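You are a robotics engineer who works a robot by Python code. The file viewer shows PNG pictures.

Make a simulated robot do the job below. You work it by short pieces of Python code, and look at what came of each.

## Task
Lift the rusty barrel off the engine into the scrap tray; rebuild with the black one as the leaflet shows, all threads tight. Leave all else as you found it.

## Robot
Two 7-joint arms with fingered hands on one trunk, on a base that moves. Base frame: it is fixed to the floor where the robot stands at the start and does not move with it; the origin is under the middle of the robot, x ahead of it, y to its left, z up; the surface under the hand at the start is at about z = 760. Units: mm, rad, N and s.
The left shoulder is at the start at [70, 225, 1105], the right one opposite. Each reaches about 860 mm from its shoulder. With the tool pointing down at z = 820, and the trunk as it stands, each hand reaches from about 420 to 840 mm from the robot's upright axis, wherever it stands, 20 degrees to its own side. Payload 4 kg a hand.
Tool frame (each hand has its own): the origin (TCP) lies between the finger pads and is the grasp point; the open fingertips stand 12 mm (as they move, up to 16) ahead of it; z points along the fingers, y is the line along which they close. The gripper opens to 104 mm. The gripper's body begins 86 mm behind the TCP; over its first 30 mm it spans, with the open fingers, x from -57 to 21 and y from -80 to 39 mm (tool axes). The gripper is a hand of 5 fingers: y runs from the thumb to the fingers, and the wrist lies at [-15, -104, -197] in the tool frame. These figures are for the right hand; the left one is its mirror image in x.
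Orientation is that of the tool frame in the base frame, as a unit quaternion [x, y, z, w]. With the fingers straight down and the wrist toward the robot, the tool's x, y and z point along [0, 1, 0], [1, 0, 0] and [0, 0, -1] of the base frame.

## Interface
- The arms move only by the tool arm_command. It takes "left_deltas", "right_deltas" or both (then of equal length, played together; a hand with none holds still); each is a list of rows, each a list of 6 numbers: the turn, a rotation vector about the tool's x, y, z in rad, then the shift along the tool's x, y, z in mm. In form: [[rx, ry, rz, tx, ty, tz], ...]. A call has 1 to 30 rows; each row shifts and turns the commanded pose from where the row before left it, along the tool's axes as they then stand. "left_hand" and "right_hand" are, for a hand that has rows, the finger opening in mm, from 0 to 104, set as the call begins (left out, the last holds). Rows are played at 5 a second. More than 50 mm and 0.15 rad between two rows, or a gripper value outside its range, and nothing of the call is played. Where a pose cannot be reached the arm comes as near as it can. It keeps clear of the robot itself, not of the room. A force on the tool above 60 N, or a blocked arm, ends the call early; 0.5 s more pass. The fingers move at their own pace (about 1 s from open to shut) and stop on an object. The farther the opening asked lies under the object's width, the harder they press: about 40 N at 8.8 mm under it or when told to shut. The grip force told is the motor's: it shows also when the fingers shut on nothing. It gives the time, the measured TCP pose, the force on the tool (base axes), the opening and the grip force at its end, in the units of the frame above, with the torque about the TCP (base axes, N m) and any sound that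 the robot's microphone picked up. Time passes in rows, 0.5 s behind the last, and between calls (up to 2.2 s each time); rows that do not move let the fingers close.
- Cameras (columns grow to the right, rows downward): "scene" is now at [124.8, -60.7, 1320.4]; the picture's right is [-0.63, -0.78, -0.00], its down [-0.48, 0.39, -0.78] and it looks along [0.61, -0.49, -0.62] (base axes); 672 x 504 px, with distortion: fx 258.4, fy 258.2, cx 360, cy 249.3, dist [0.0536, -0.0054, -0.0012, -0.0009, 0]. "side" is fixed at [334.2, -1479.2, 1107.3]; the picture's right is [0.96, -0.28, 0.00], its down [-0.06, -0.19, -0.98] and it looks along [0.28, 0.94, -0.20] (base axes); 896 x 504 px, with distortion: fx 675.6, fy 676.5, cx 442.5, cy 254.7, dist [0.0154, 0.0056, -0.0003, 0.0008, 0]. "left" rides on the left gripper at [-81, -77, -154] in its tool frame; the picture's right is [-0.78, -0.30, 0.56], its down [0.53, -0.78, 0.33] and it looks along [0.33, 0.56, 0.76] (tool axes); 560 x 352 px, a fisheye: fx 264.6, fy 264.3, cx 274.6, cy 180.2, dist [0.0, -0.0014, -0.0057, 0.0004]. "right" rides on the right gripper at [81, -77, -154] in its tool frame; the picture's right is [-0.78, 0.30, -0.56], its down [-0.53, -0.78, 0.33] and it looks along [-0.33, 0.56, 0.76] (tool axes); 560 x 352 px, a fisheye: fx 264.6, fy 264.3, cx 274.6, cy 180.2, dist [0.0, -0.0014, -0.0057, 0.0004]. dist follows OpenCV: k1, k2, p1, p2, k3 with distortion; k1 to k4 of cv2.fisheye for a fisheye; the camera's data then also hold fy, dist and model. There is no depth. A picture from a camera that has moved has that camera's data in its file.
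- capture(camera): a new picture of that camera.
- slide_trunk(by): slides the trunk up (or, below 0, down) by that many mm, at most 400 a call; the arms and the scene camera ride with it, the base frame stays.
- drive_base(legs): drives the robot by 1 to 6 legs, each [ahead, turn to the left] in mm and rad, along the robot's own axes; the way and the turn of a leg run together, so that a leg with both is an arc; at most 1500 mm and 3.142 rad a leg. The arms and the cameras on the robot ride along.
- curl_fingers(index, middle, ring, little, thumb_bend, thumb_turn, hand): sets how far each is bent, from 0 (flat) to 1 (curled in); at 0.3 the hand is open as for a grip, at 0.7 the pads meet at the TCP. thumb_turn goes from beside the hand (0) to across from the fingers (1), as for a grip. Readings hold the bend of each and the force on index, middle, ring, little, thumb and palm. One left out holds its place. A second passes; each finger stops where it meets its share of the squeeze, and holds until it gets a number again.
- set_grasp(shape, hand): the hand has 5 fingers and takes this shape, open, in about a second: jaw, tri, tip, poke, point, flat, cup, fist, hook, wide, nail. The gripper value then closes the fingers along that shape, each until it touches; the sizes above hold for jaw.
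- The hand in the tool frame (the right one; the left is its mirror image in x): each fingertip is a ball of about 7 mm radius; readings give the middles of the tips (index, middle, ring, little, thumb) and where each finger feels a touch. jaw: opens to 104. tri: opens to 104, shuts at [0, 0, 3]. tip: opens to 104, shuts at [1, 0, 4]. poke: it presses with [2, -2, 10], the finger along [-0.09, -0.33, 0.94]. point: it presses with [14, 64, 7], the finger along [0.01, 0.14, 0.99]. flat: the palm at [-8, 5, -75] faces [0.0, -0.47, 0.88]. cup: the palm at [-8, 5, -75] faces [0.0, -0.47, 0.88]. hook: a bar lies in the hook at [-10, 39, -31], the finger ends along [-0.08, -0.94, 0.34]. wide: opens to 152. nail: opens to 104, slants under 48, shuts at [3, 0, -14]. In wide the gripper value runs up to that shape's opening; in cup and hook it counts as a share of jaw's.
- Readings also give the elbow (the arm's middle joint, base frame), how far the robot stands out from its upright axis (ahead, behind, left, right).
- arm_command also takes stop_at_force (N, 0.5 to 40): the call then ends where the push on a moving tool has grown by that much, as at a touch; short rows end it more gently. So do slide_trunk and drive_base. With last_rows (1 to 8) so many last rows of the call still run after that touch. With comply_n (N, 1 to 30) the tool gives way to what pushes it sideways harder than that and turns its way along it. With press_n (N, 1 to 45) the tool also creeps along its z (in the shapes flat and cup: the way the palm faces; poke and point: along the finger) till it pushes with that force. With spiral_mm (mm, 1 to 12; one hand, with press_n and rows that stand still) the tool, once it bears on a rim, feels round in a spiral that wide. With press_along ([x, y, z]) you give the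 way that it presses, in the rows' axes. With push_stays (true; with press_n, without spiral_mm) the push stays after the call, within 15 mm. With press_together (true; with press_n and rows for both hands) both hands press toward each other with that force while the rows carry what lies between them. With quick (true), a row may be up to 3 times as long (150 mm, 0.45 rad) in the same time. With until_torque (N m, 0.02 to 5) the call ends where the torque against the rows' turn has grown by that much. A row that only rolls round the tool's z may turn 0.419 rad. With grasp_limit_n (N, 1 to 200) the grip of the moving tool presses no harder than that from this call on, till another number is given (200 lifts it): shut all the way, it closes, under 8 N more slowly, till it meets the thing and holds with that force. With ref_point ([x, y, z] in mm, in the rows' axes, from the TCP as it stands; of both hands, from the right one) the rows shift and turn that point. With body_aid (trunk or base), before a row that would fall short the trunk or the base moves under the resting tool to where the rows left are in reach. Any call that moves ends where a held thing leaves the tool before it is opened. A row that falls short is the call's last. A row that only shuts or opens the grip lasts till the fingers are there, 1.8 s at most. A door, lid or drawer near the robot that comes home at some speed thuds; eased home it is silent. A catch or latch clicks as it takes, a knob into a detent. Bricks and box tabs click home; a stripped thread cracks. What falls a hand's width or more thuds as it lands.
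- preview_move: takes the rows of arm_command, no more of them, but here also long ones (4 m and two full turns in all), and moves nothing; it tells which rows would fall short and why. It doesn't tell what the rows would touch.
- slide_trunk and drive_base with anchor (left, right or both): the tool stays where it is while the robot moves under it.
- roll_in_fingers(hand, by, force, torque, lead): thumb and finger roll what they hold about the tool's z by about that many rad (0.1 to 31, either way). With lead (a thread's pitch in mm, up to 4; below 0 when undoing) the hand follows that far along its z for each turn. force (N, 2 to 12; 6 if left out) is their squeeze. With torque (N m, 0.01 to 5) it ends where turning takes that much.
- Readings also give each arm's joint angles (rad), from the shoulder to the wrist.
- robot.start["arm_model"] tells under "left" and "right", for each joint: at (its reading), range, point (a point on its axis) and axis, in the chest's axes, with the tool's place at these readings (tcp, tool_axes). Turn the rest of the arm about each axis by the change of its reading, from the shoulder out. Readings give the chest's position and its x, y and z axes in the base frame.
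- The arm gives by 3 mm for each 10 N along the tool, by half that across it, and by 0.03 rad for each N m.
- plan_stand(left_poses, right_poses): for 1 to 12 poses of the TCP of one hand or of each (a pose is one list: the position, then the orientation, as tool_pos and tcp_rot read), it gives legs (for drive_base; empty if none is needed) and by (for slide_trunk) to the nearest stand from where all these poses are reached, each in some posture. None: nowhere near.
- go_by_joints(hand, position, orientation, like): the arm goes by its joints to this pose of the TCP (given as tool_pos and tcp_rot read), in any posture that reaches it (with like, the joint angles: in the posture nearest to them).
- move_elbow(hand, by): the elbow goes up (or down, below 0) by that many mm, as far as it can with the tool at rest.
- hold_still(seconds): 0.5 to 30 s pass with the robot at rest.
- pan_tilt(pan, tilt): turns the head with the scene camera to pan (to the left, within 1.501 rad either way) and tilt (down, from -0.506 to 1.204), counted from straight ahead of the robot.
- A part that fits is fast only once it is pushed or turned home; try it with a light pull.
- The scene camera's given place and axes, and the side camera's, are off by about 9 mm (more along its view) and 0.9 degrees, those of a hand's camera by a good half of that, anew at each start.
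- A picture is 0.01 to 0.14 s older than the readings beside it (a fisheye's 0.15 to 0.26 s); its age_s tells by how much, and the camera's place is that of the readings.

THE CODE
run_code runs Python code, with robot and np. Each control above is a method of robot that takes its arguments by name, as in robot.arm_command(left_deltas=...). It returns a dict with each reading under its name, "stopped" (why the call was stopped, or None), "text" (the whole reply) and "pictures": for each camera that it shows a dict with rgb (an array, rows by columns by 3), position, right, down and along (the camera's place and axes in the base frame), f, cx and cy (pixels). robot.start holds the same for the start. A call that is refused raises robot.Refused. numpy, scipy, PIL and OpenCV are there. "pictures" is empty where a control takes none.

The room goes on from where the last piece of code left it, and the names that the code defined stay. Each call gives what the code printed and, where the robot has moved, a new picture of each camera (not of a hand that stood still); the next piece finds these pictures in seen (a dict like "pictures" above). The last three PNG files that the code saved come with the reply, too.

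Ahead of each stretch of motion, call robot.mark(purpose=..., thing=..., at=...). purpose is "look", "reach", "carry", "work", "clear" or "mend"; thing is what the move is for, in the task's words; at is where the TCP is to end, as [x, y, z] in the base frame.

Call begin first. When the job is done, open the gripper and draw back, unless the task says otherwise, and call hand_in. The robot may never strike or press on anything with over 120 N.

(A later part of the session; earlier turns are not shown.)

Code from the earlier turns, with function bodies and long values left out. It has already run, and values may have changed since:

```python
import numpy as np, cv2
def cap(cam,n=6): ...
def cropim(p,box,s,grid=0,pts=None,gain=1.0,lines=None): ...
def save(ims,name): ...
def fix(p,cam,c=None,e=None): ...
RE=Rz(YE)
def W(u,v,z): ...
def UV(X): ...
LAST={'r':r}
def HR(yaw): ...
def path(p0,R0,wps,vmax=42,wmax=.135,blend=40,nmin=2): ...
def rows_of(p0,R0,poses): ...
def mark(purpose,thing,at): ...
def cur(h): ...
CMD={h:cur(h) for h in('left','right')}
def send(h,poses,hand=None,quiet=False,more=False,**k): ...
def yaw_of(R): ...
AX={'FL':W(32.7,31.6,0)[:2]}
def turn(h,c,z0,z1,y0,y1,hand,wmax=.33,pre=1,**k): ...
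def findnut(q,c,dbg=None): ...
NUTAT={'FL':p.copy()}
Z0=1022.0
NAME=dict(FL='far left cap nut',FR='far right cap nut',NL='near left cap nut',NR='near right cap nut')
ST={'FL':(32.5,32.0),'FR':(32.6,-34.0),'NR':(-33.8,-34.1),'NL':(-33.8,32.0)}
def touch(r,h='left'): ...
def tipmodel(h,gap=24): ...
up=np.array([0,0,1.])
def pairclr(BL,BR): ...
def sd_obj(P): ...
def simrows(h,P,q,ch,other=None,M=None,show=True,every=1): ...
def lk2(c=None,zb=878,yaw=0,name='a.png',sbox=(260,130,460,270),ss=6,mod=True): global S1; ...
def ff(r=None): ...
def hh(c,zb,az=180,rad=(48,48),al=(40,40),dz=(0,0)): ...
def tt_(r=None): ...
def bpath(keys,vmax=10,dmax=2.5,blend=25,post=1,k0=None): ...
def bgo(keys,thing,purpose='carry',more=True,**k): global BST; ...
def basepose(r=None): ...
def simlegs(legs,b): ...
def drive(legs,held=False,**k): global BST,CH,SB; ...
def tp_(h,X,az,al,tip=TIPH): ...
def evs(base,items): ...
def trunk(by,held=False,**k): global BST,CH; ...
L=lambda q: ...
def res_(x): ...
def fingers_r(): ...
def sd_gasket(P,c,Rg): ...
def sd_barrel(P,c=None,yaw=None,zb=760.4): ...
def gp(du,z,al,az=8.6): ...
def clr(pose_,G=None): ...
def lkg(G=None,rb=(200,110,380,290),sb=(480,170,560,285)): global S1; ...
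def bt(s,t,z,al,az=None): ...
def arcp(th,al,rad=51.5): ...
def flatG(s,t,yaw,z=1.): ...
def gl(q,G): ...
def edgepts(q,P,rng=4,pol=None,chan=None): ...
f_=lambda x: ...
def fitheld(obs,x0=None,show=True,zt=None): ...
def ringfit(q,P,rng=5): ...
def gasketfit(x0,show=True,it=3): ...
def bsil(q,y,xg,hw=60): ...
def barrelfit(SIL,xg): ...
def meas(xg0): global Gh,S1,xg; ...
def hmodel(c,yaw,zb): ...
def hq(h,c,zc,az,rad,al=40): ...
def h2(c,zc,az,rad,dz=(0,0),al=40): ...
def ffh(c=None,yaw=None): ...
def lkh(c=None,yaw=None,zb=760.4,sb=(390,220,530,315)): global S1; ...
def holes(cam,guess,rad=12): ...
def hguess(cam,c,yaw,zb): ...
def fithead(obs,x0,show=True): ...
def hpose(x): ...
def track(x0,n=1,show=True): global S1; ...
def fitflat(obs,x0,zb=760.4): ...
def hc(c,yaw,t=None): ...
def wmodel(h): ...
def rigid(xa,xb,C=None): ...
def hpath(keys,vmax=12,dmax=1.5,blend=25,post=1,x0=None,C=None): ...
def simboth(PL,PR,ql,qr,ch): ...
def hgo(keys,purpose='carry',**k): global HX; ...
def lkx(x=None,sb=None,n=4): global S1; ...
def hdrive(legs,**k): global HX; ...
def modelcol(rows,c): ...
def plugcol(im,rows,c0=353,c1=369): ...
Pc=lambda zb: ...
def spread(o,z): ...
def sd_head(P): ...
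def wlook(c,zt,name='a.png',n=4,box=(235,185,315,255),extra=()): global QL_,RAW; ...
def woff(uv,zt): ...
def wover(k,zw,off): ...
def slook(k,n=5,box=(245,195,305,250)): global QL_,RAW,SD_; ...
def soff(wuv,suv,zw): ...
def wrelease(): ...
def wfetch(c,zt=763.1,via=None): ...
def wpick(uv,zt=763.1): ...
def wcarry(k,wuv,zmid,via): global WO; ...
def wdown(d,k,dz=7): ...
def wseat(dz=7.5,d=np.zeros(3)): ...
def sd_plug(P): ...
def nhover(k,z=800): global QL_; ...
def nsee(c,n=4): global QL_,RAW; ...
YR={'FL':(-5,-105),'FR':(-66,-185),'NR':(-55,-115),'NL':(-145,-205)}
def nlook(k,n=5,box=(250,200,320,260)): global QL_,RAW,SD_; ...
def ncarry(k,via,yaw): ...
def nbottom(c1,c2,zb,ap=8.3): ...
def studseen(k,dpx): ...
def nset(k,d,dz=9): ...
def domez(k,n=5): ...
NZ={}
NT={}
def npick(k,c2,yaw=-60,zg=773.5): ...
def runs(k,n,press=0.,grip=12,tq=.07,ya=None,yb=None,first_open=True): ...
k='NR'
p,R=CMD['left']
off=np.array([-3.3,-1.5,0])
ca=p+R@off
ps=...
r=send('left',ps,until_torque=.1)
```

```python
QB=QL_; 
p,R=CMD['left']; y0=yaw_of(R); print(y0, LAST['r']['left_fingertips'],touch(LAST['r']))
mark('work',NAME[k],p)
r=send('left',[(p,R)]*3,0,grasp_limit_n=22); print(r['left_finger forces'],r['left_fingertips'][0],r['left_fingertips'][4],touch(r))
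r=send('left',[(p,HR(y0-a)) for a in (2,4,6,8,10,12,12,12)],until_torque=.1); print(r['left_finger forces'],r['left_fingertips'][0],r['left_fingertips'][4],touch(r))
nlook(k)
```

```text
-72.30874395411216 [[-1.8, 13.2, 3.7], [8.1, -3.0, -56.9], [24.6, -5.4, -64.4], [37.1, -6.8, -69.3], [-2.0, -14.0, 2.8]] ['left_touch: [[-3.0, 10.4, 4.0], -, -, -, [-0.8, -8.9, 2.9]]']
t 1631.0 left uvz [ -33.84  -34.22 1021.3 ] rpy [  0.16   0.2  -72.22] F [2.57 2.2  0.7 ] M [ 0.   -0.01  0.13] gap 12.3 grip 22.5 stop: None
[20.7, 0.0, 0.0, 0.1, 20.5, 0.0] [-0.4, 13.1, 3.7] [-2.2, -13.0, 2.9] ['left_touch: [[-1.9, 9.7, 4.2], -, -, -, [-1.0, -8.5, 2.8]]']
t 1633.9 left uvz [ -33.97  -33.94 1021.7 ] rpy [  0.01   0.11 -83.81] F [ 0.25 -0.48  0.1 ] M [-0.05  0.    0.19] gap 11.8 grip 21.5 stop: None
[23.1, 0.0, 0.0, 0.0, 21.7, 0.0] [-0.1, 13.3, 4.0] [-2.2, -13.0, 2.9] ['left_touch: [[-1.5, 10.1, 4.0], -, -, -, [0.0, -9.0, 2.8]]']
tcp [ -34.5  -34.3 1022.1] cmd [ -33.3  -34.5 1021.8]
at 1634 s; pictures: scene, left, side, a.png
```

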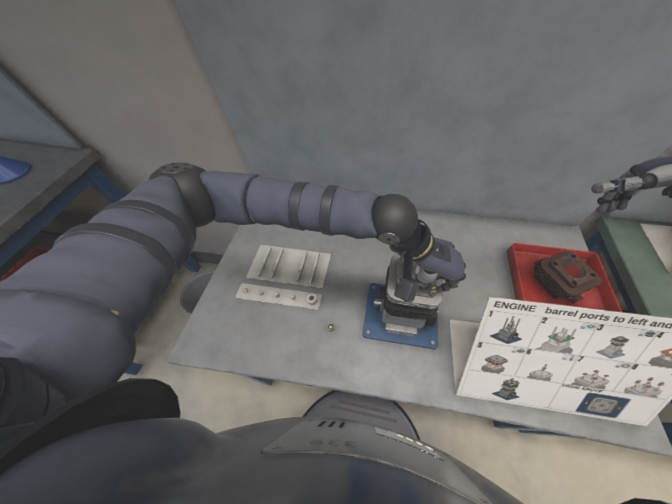

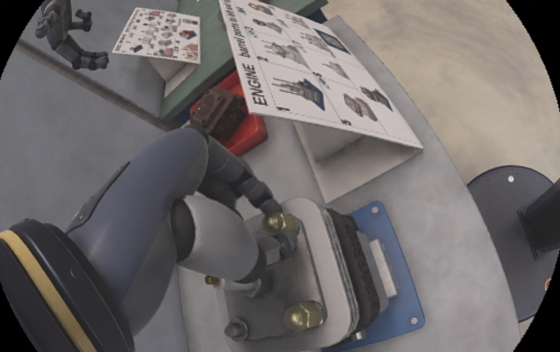

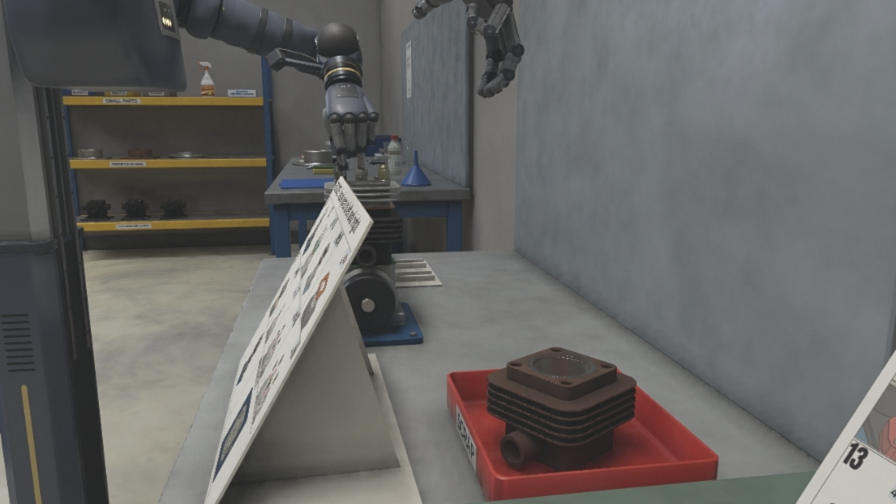

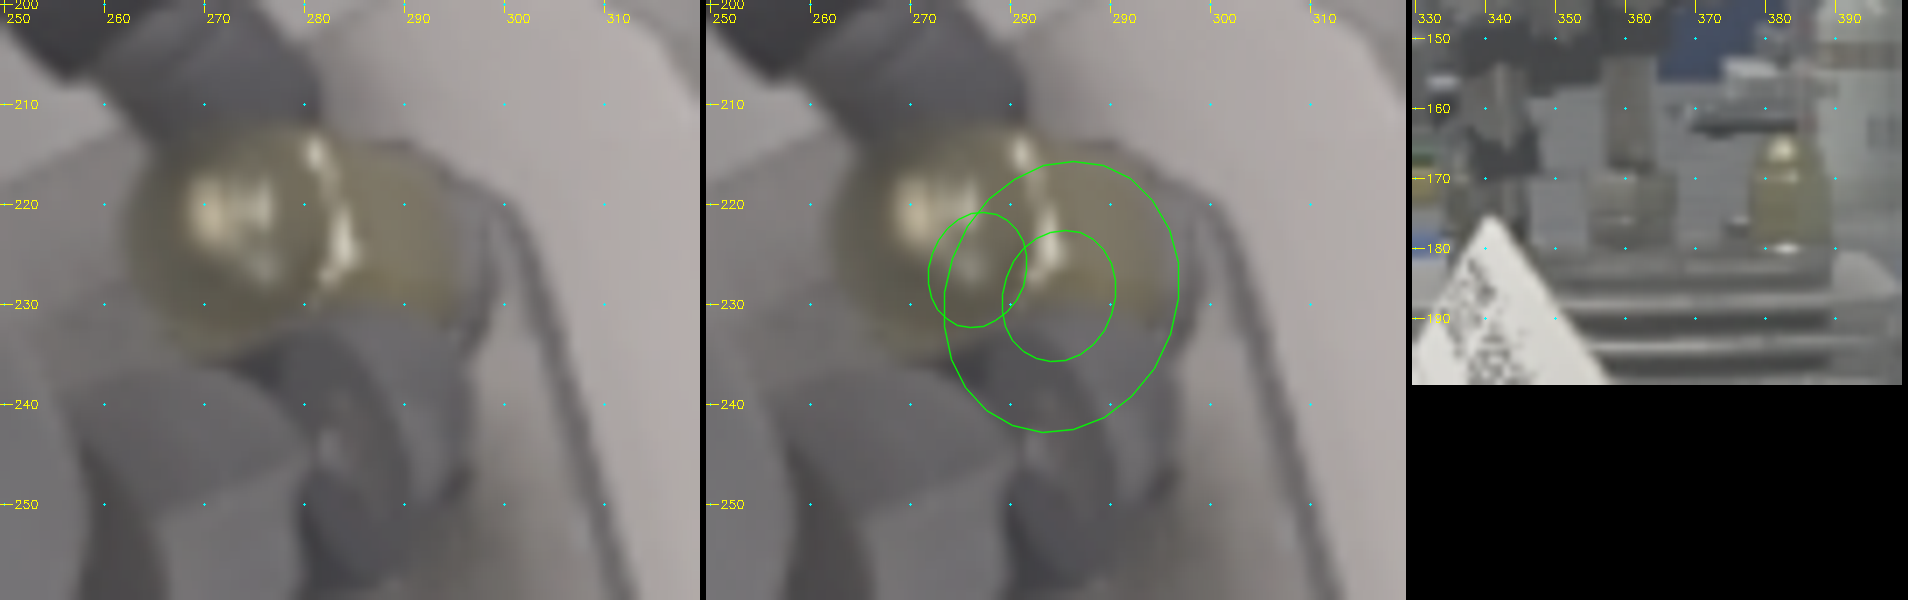

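```python
QB=QL_
p,R=CMD['left']; y0=yaw_of(R)
r=send('left',[(p,HR(y0-a)) for a in (2,4,6,8,10,10,10,10)],until_torque=.07); print(r['left_finger forces'],r['left_fingertips'][0],r['left_fingertips'][4],touch(r))
q=fix(cap('left',5),'left')
save([cropim(QB,(255,205,305,245),14,10,None,1.6),cropim(q,(255,205,305,245),14,10,None,1.6)],'a.png')
```

```text
t 1635.6 left uvz [ -42.42  -34.87 1021.7 ] rpy [ -0.23   0.12 -94.48] F [-10.26   1.79  -0.3 ] M [-0.02  0.04  0.12] gap 9.9 grip 21.6 stop: None
[20.7, 0.0, 0.0, 0.0, 19.9, 0.0] [-1.7, 8.6, 2.9] [1.8, -11.8, 2.1] ['left_touch: [[0.3, 4.7, 3.0], -, -, -, [3.6, -7.8, 2.0]]']
at 1636 s; pictures: scene, left, side, a.png
```

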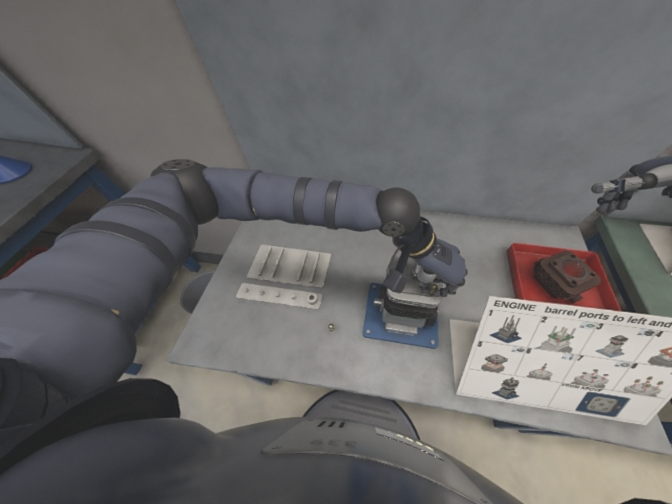

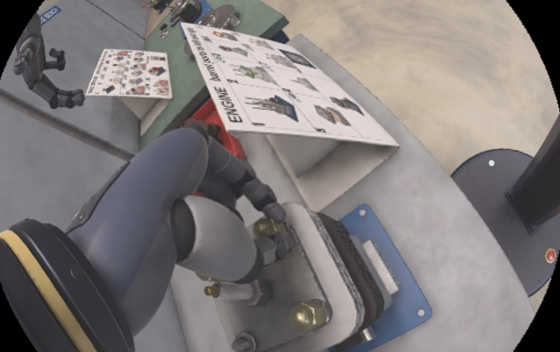

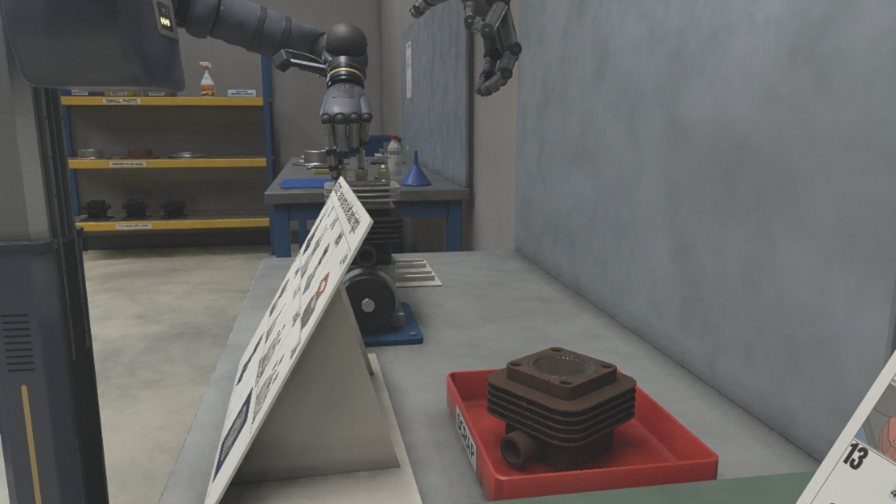

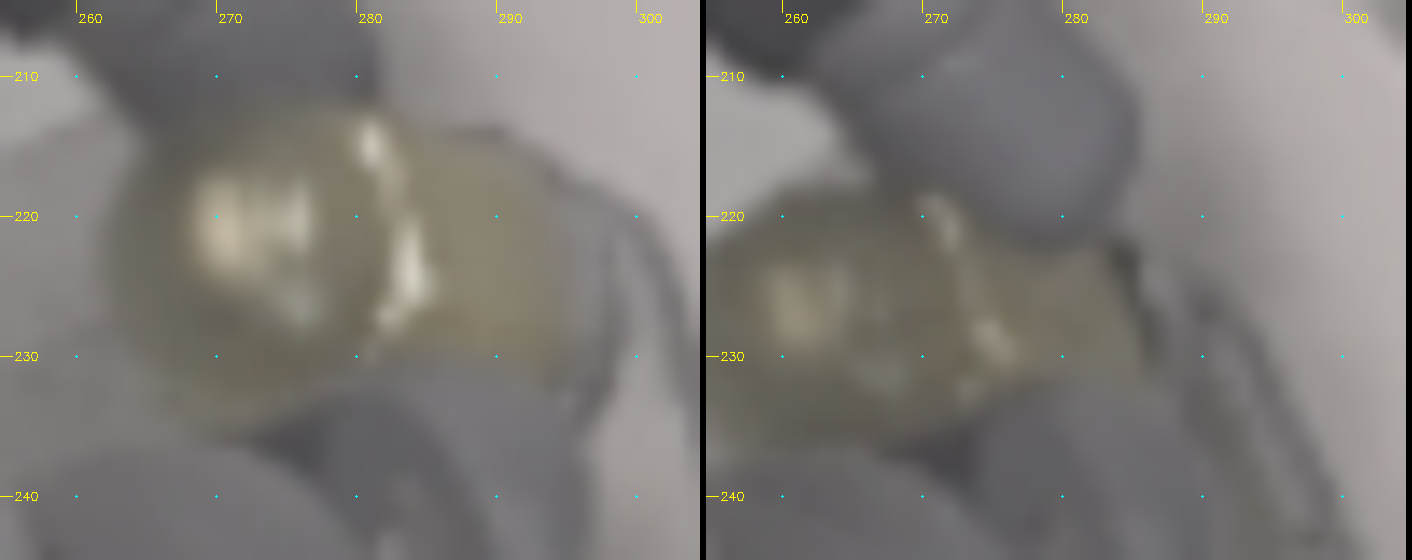

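```python
AX['NR']=W(-34.6,-34.6,0)[:2]
k='FL'
p,R=CMD['left']; M=tipmodel('left',28)
ps=[(p,R),(p,R),(p,R)]+[(p+z*up,R) for z in (3,12,28)]
ps2=path(ps[-1][0],R,[(W(-42,-33,1085),HR(-88)),(W(-55,50,1088),HR(-75)),(W(-65,150,1068),HR(-62)),(W(-72,192,960),HR(-60)),(np.r_[NUTAT[k][:2],880],HR(-60)),(np.r_[NUTAT[k][:2],800],HR(-60))],vmax=42,wmax=.14,blend=40)
cl=[int((sd_plug(a+M[:,:3]@b.T)-M[:,3]).min()) for a,b in ps+ps2]; print(cl,len(ps2))
assert min(cl)>=8
mark('clear',NAME['NR'],ps[-1][0])
r=send('left',ps,28); print(r['left_finger forces'],touch(r))
if not r['stopped'] and max(r['left_finger forces'])<1:
    mark('reach',NAME[k],np.r_[NUTAT[k][:2],800])
    r=send('left',ps2+[ps2[-1]]*2,30,more=True)
    c2=nsee(np.r_[NUTAT[k][:2],760.4]); print(domez('FR'),domez('NR'))
```

```text
[14, 14, 14, 14, 15, 19, 26, 39, 40, 53, 78, 102, 116, 125, 136, 142, 143, 144, 144, 144] 14
t 1638.5 left uvz [ -32.33  -32.45 1050.4 ] rpy [  0.35   0.34 -94.61] F [ 0.78 -0.72 -0.1 ] M [-0.02 -0.07 -0.02] gap 28.5 grip 0.0 stop: None
[0.1, 0.0, 0.1, 0.0, 0.0, 0.0] []
t 1641.8 left uvz [-71.85 197.1  803.5 ] rpy [ -0.04  -0.11 -60.05] F [ 0.35 -0.46  0.2 ] M [-0.02  0.01  0.01] gap 28.7 grip 0.0 stop: None
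    ff [0.1, 0.0, 0.0, 0.0, 0.0, 0.0] tips [0.2, 22.3, 3.9] [-0.7, -23.0, 3.4] q [0.674, 0.939, -1.658, 1.934, 0.363, -0.466, 0.501] elbow [-199.26  547.34 1163.5 ] chest z 1326.9 ['f: [0.524, -2.793]']
nut [-74.2 195.  760.4] area 0.84 tcp [-72.  196.5 803.4] cmd [-73.8 194.7 800. ]
(165.85, 382, 220) (165.85, 340, 226)
at 1642 s; pictures: scene, left, side, a.png
```

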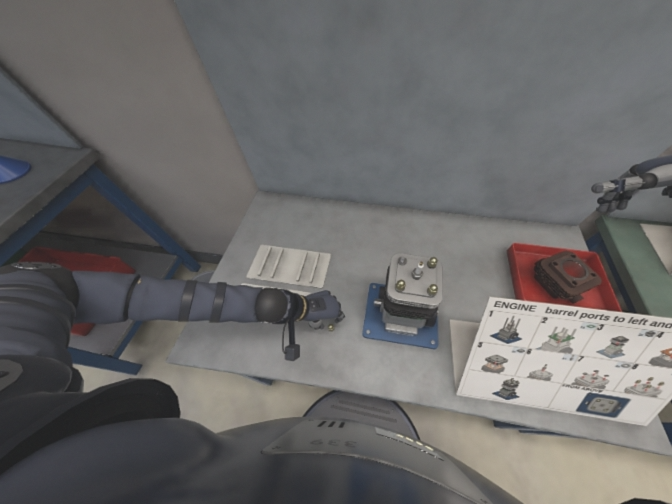

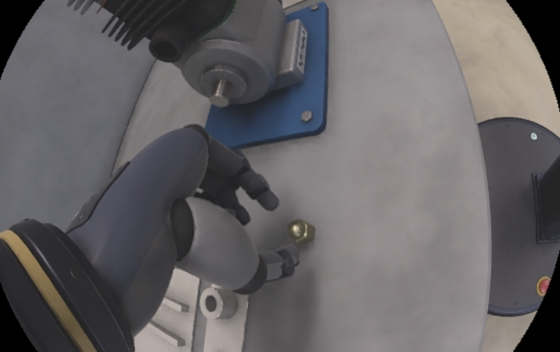

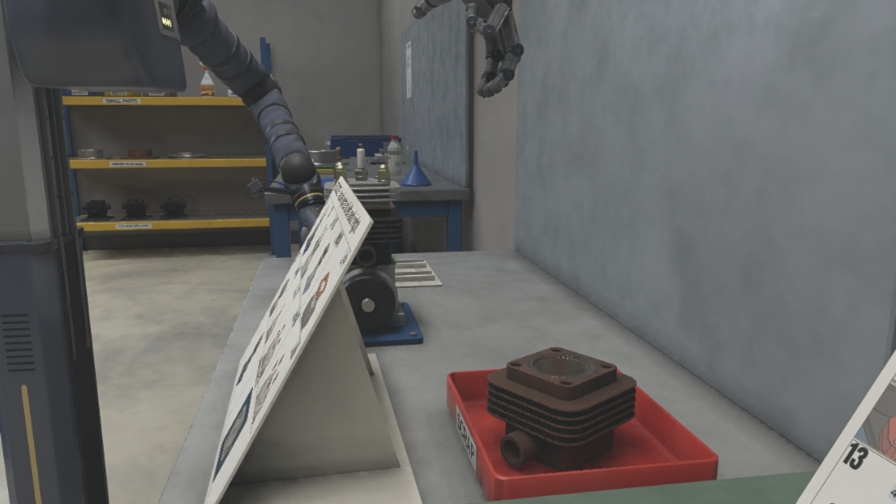

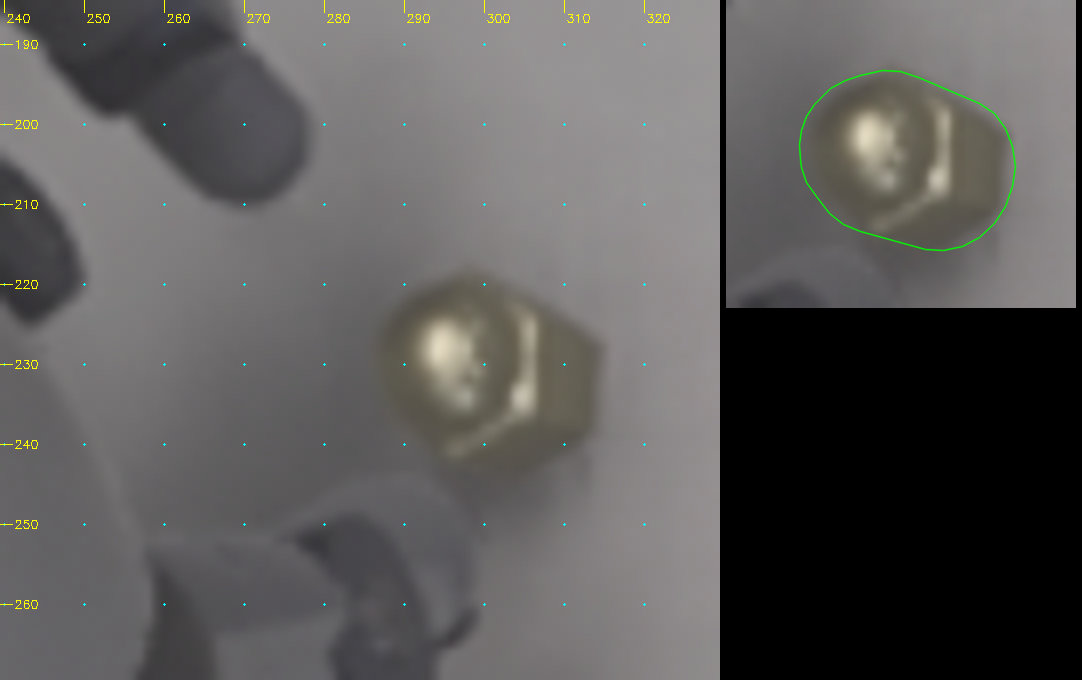

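```python
NO_=npick(k,c2+RE@np.array([-.6,0,0]),zg=774.0)
```

```text
t 1644.7 left uvz [-74.04 195.05 772.7 ] rpy [ -0.07  -0.22 -60.05] F [ 1.38 -0.65  2.8 ] M [-0.04 -0.01  0.07] gap 13.4 grip 11.9 stop: None
[13.8, 0.0, 0.1, 0.0, 11.3, 0.1] [-0.8, 12.3, 3.8] [-0.1, -14.5, 2.4] ['left_touch: [[-2.0, 9.4, 5.3], -, -, -, [-0.2, -9.7, 3.3]]']
[10.8, 0.0, 0.1, 0.0, 10.9, 0.0] ['left_touch: [[-1.2, 6.9, 4.2], -, -, -, [-0.9, -10.2, 3.2]]']
nut [-75.  195.6 794.3] area 0.79 tcp [-74.4 195.4 806.3] cmd [-73.9 195.  809. ]
off [-0.3 -0.5 12. ]
at 1646 s; pictures: scene, left, side, a.png
```

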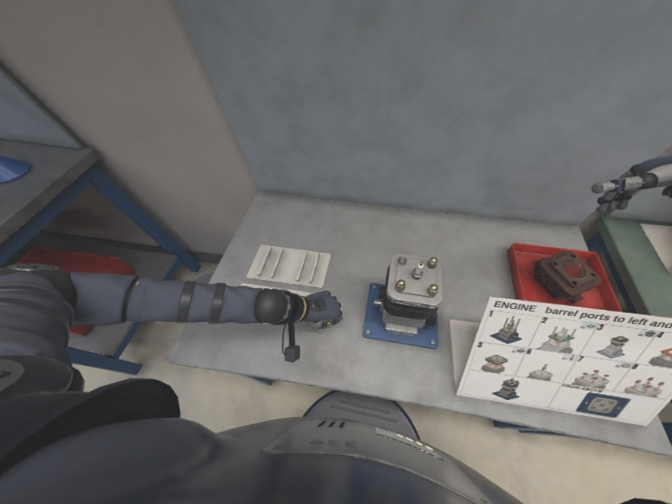

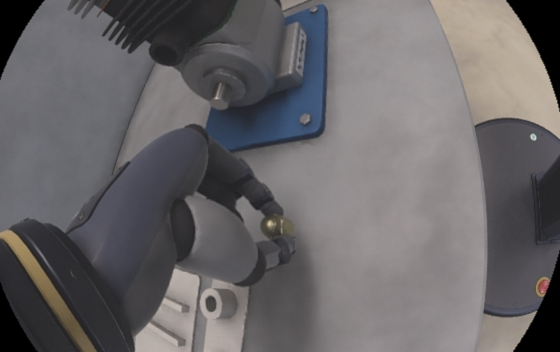

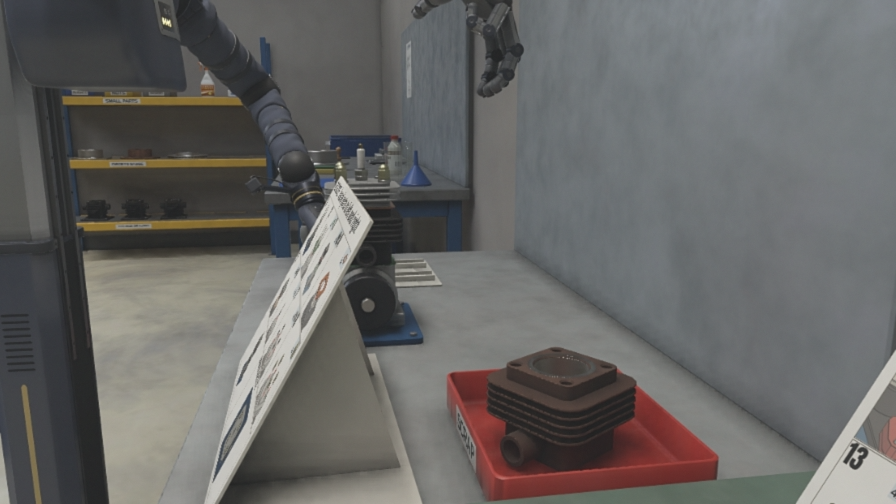

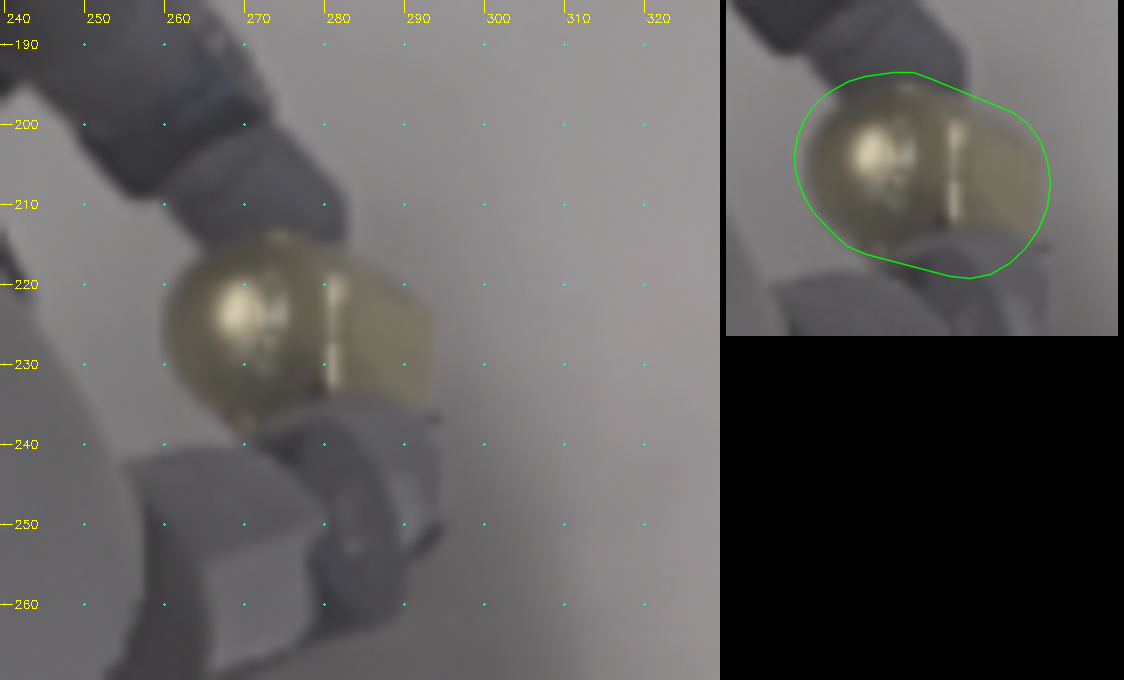

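```python
via=[(W(0,160,1060),HR(-25))]
p,R=CMD['left']; R1=HR(8); tg=W(*ST[k],1024.5)-R1@NO_
ps=path(p,R,[(np.r_[p[:2],910],R)]+via+[(tg+40*up,R1),(tg+6*up,R1)],vmax=42,wmax=.14,blend=40)+[(tg,R1),(tg-10*up,R1)]
M=tipmodel('left',16); cl=[int((sd_plug(a+M[:,:3]@b.T)-M[:,3]).min()) for a,b in ps]; print(cl)
print([np.round(UV(a)).tolist() for a,b in ps])
pv=robot.preview_move(left_deltas=rows_of(p,R,ps+[(tg-14*up,HR(y)) for y in (8,-30,-60,-100)])); print(pv['text'][:400])
if min(cl)>=8 and pv['text'].startswith('every row'): r=ncarry(k,via,8)
```

```text
[148, 148, 146, 139, 130, 125, 128, 125, 109, 87, 59, 33, 20, 14, 14, 13]
[[-74.0, 195.0, 827.0], [-74.0, 195.0, 862.0], [-71.0, 194.0, 901.0], [-61.0, 189.0, 935.0], [-46.0, 182.0, 967.0], [-30.0, 174.0, 1000.0], [-14.0, 167.0, 1032.0], [-1.0, 152.0, 1055.0], [8.0, 128.0, 1064.0], [16.0, 99.0, 1068.0], [23.0, 70.0, 1072.0], [31.0, 41.0, 1075.0], [33.0, 32.0, 1058.0], [33.0, 32.0, 1043.0], [33.0, 32.0, 1037.0], [33.0, 32.0, 1027.0]]
every row is in reach
left fingertips at the last pose, as now bent (base frame): [[550.0, -375.0, 1017.0], [562.0, -364.0, 1080.0], [580.0, -366.0, 1086.0], [591.0, -368.0, 1091.0], [559.0, -349.0, 1018.0]]
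19 14
t 1650.1 left uvz [  30.47   29.32 1034.9 ] rpy [ 0.12 -0.34  7.92] F [ 0.24  0.53 -0.3 ] M [ 0.03  0.01 -0.05] gap 12.2 grip 12.1 stop: None
    ff [10.8, 0.1, 0.0, 0.1, 10.8, 0.1] tips [-0.8, 12.3, 3.8] [-0.3, -14.1, 2.2] q [1.199, 0.218, -1.545, 1.979, 0.579, -1.855, 1.792] elbow [ -30.19  338.23 1210.2 ] chest z 1328.6 ['f: [4.538, -1.222]']
['left_touch: [[-1.4, 7.8, 4.1], -, -, -, [-0.2, -9.3, 2.0]]']
tcp [  30.2   29.8 1034.6] cmd [  32.9   32.4 1036.5]
at 1650 s; pictures: scene, left, side, a.png
```

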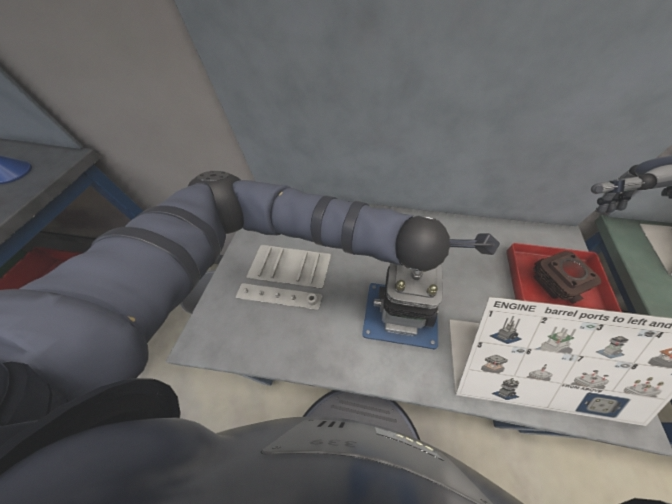

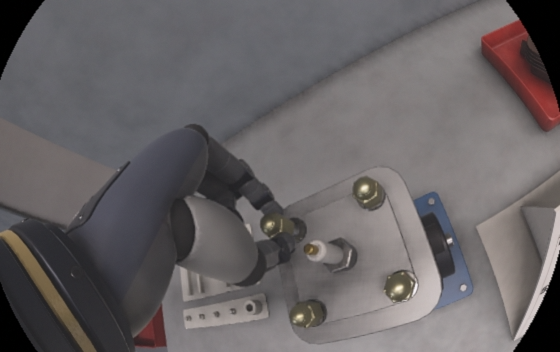

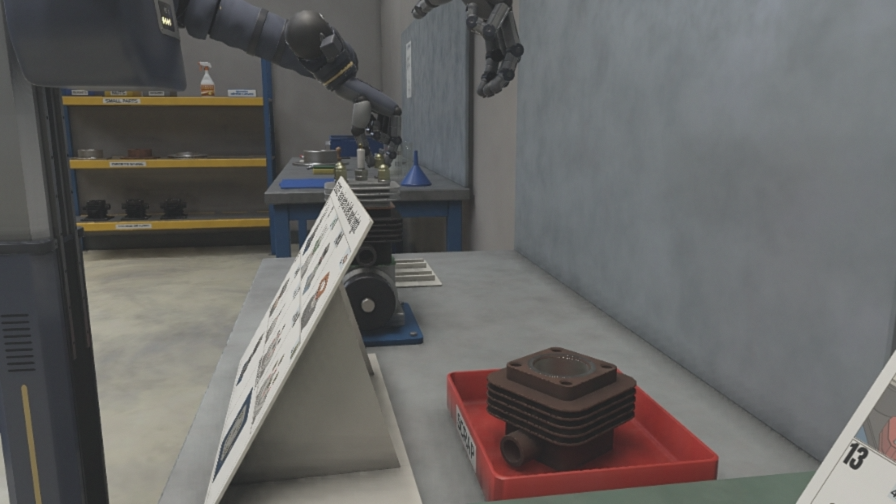

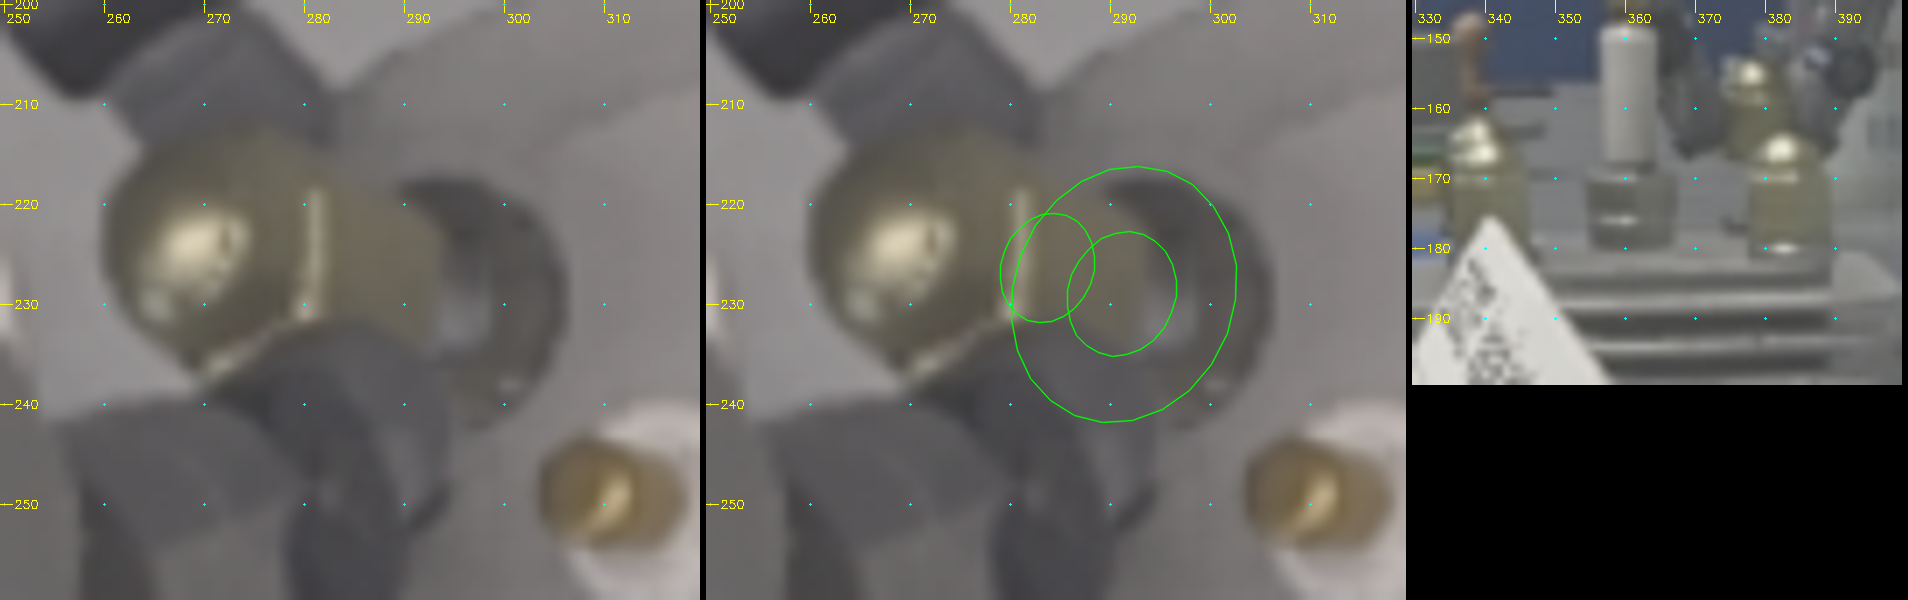

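```python
p,R=cur('left'); zb=p[2]-12.0
nb=nbottom((293.8,223.0),(292.6,236.0),zb); s=studseen(k,(3.0,.9))
c3,ar=findnut(QL_,np.r_[(p+R@NO_)[:2],zb]); print('findnut',UV(c3),ar,'model',UV(p+R@NO_))
print('d1',RE.T@(s-nb),'d2',RE.T@(s-c3))
```

```text
side 9.5 nut bottom [  28.9   31.  1022.6]
stud [  30.8   29.6 1008.5]
findnut [  30.15   30.53 1022.59] 0.7889584090033661 model [  29.88   29.48 1022.53]
d1 [  1.89  -1.39 -14.09] d2 [  0.68  -0.9  -14.09]
at 1650 s; pictures: none, as the robot has not moved
```

```python
d=RE@np.array([1.5,-1.1,0]); r=nset(k,d,dz=9)
```

```text
t 1652.5 left uvz [  30.88   30.17 1027.  ] rpy [ 0.19 -0.43  7.76] F [0.49 0.15 1.  ] M [ 0.   -0.04  0.  ] gap 12.1 grip 12.1 stop: stopped in row 9 (left hand): the force on the tool changed by as much as was asked; the commanded pose now li
[11.3, 0.0, 0.0, 0.1, 10.9, 0.0] ['left_touch: [[-0.3, 7.4, 3.9], -, -, -, [1.0, -8.4, 1.6]]']
tcp [  31.7   30.1 1027.3] cmd [  31.7   30.1 1027.3]
at 1653 s; pictures: scene, left, side, a.png
```

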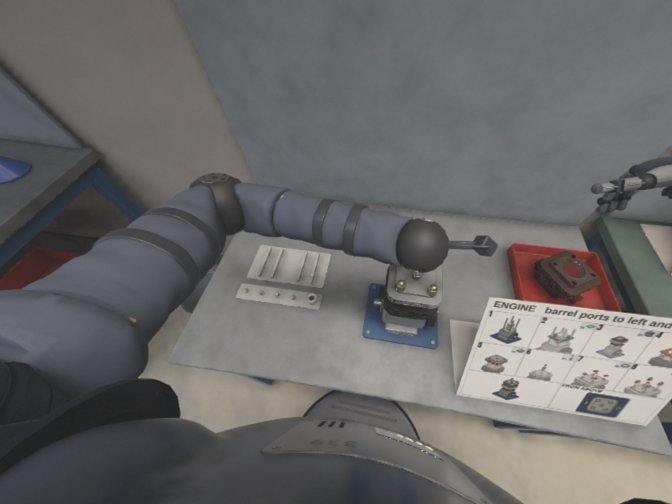

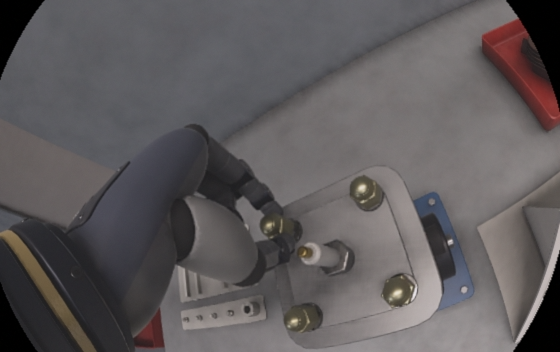

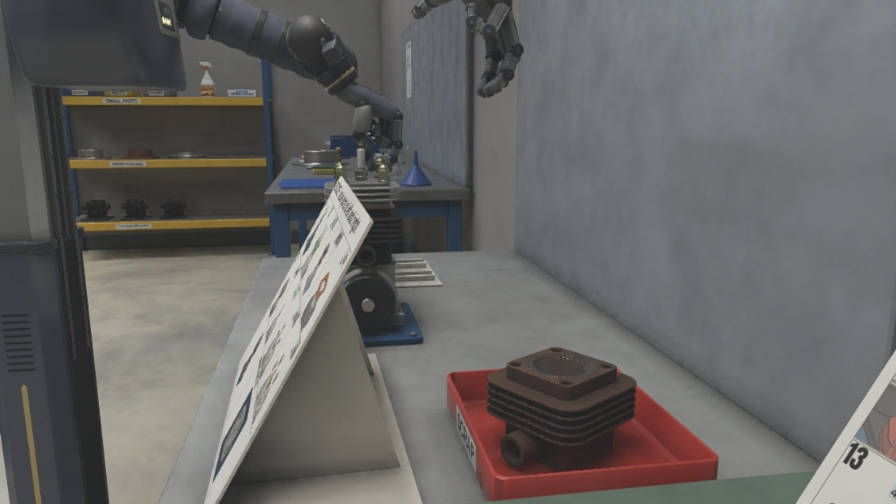

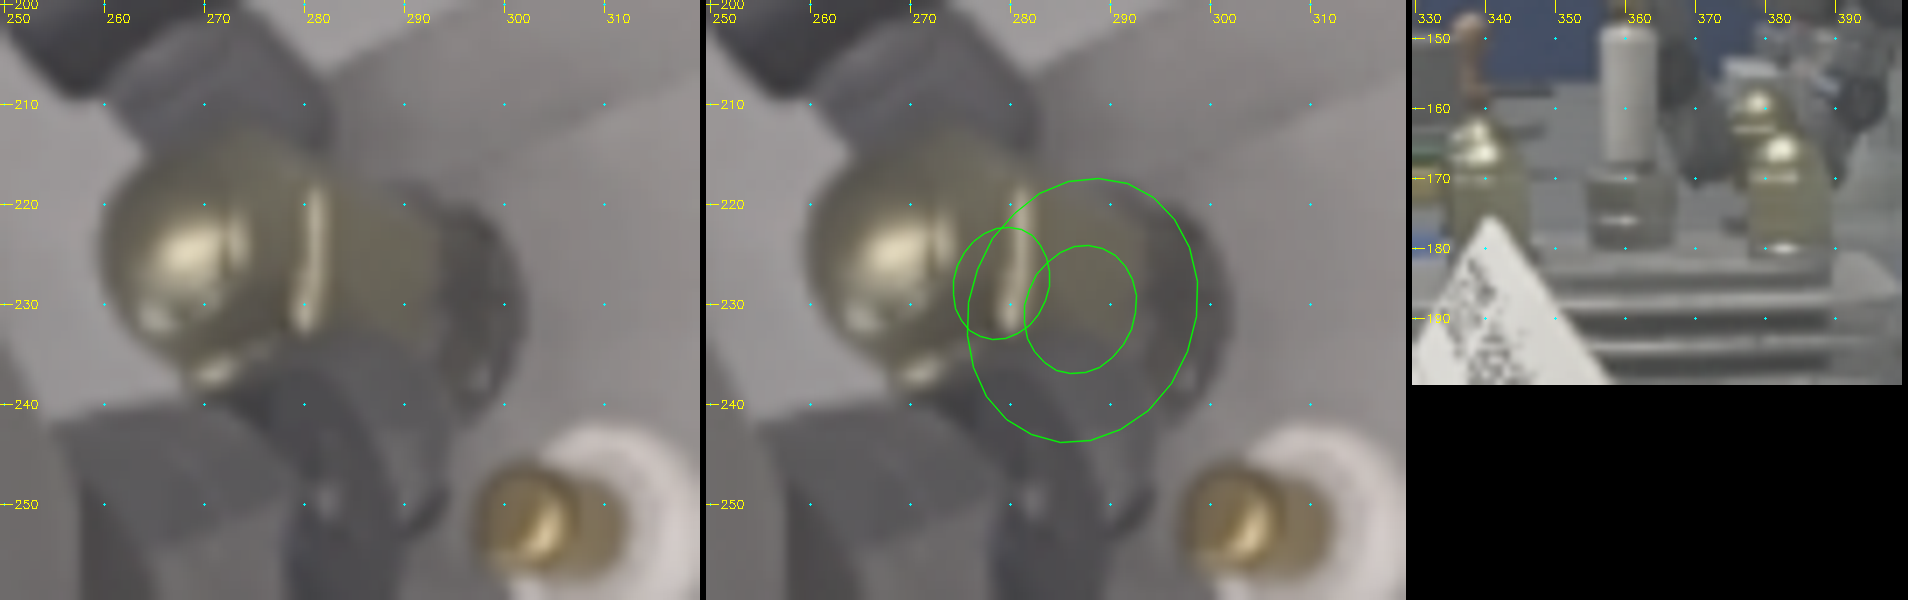

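```python
domez0=domez
def domez(k,n=5):
    if k!='FL': return domez0(k,n)
    im=cap('side',n)['rgb'].astype(float); g=im[156:167,377:380].mean(2); j,i=np.unravel_index(np.argmax(g),g.shape); a=g[max(j-2,0):j+3].mean(1); a=np.clip(a-a.min(),0,None)**2
    return round(156+max(j-2,0)+a@np.arange(len(a))/a.sum(),2),377+i,int(g.max())
print(domez(k))
YR['FL']=(8,-100)
AX[k]=W(31.9,30.6,0)[:2]
mark('work',NAME[k],np.r_[AX[k],Z0])
r=turn('left',AX[k],CMD['left'][0][2]-.8,1025.6,8,-100,None,wmax=.3,pre=0,until_torque=.1)
NT[k]=108; NZ[k]=1026.5
print(r['left_finger forces'],touch(r))
if not r['stopped']: print(runs(k,3,press=.7,tq=.08))
nlook(k)
```

```text
(159.29, 379, 190)
t 1654.7 left uvz [  30.37   30.31 1026.6 ] rpy [  0.01  -0.46 -99.8 ] F [-0.45 -1.36  2.1 ] M [-0.03  0.03 -0.01] gap 11.7 grip 11.6 stop: None
[12.3, 0.0, 0.0, 0.1, 11.0, 0.0] ['left_touch: [[-0.7, 8.6, 4.0], -, -, -, [-0.8, -9.7, 1.5]]']
0 t 1660.3 dome before (159.57, 379, 183) turned 216 z 1026.0/1024.9 F [ 0.2 -1.7  0.1] Mz 0.01 gap 13.2
1 t 1665.8 dome before (159.75, 379, 193) turned 324 z 1025.6/1026.1 F [-0.9  1.2  3.1] Mz 0.03 gap 13.0
2 t 1671.4 dome before (160.2, 379, 189) turned 432 z 1025.2/1026.3 F [-2.3 -0.4  0.3] Mz 0.05 gap 14.5
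on
tcp [  32.3   30.1 1026.2] cmd [  31.8   30.5 1024.5]
at 1671 s; pictures: scene, left, side, a.png
```

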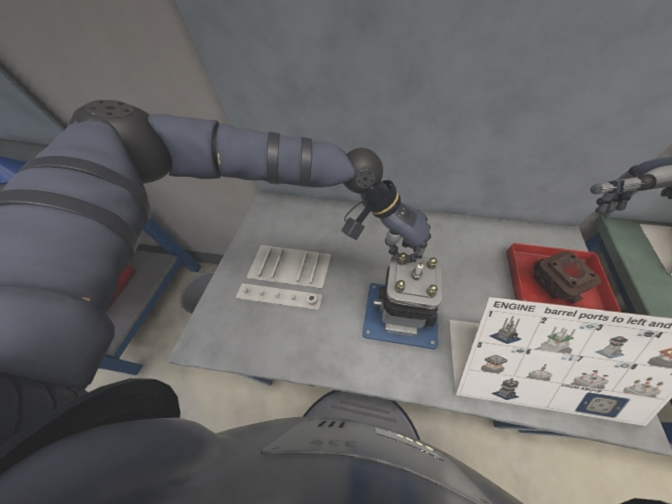

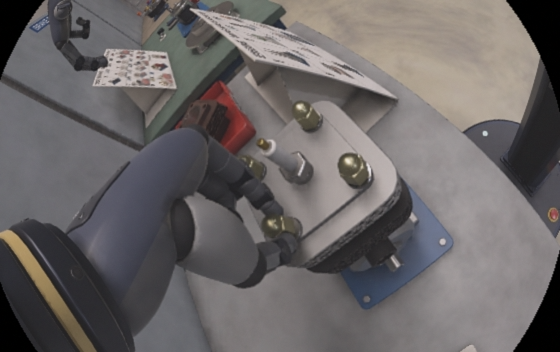

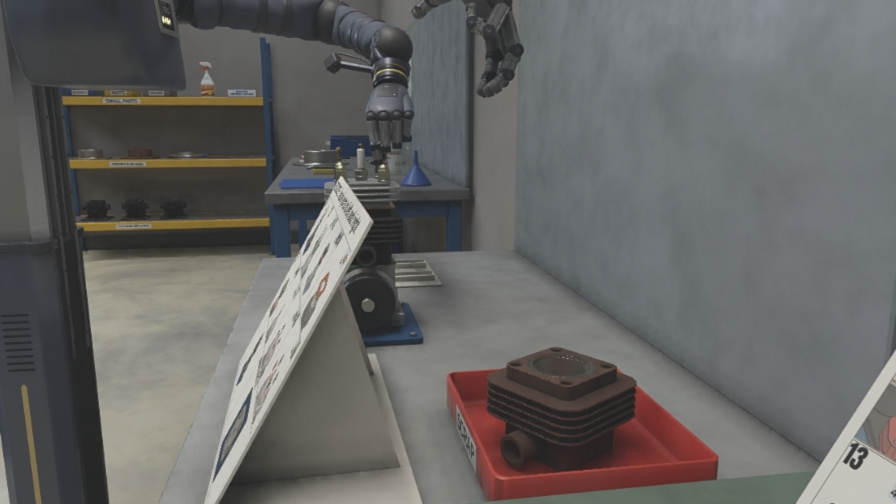

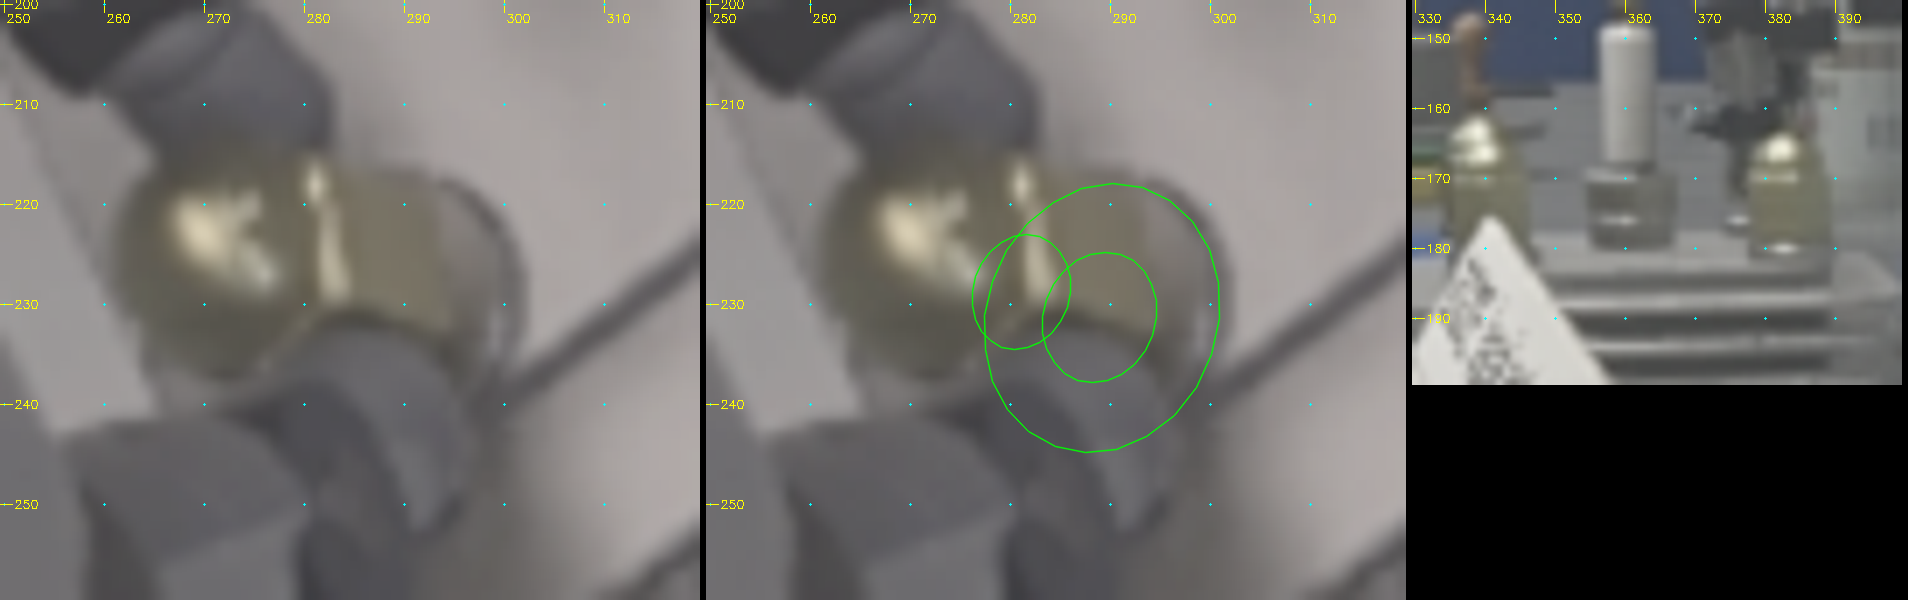

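```python
print(runs(k,9,press=.3,tq=.08)); nlook(k)
```

```text
0 t 1676.9 dome before (160.52, 379, 189) turned 540 z 1024.7/1023.9 F [-5.1  0.6  0.3] Mz 0.02 gap 14.9
1 t 1683.5 dome before (160.7, 379, 191) turned 648 z 1024.3/1024.3 F [0.5 1.3 0.5] Mz 0.03 gap 10.4
2 t 1689.3 dome before (160.99, 379, 191) turned 755 z 1023.8/1023.5 F [1.3 0.1 0. ] Mz -0.02 gap 11.7
3 t 1695.1 dome before (161.29, 379, 188) turned 863 z 1023.4/1024.4 F [-0.8  2.1  0.4] Mz 0.05 gap 12.3
4 t 1700.7 dome before (161.57, 379, 195) turned 971 z 1022.9/1023.2 F [-0.6  1.2  0.6] Mz 0.04 gap 15.7
5 t 1706.2 dome before (161.86, 379, 193) turned 1079 z 1022.5/1023.2 F [-4.3  0.9  0.8] Mz 0.02 gap 15.1
6 t 1712.2 dome before (162.17, 379, 194) turned 1187 z 1022.0/1022.3 F [1.6 1.1 0.9] Mz 0.03 gap 13.6
7 t 1717.9 dome before (162.32, 379, 194) turned 1294 z 1022.0/1021.3 F [ 0.2  1.1 -0.7] Mz 0.01 gap 11.4
8 t 1723.7 dome before (162.59, 379, 183) turned 1402 z 1022.0/1020.8 F [1.8 0.8 0.4] Mz 0.03 gap 15.6
on
tcp [  32.    30.9 1021.5] cmd [  31.2   31.6 1021.2]
at 1724 s; pictures: scene, left, side, a.png
```

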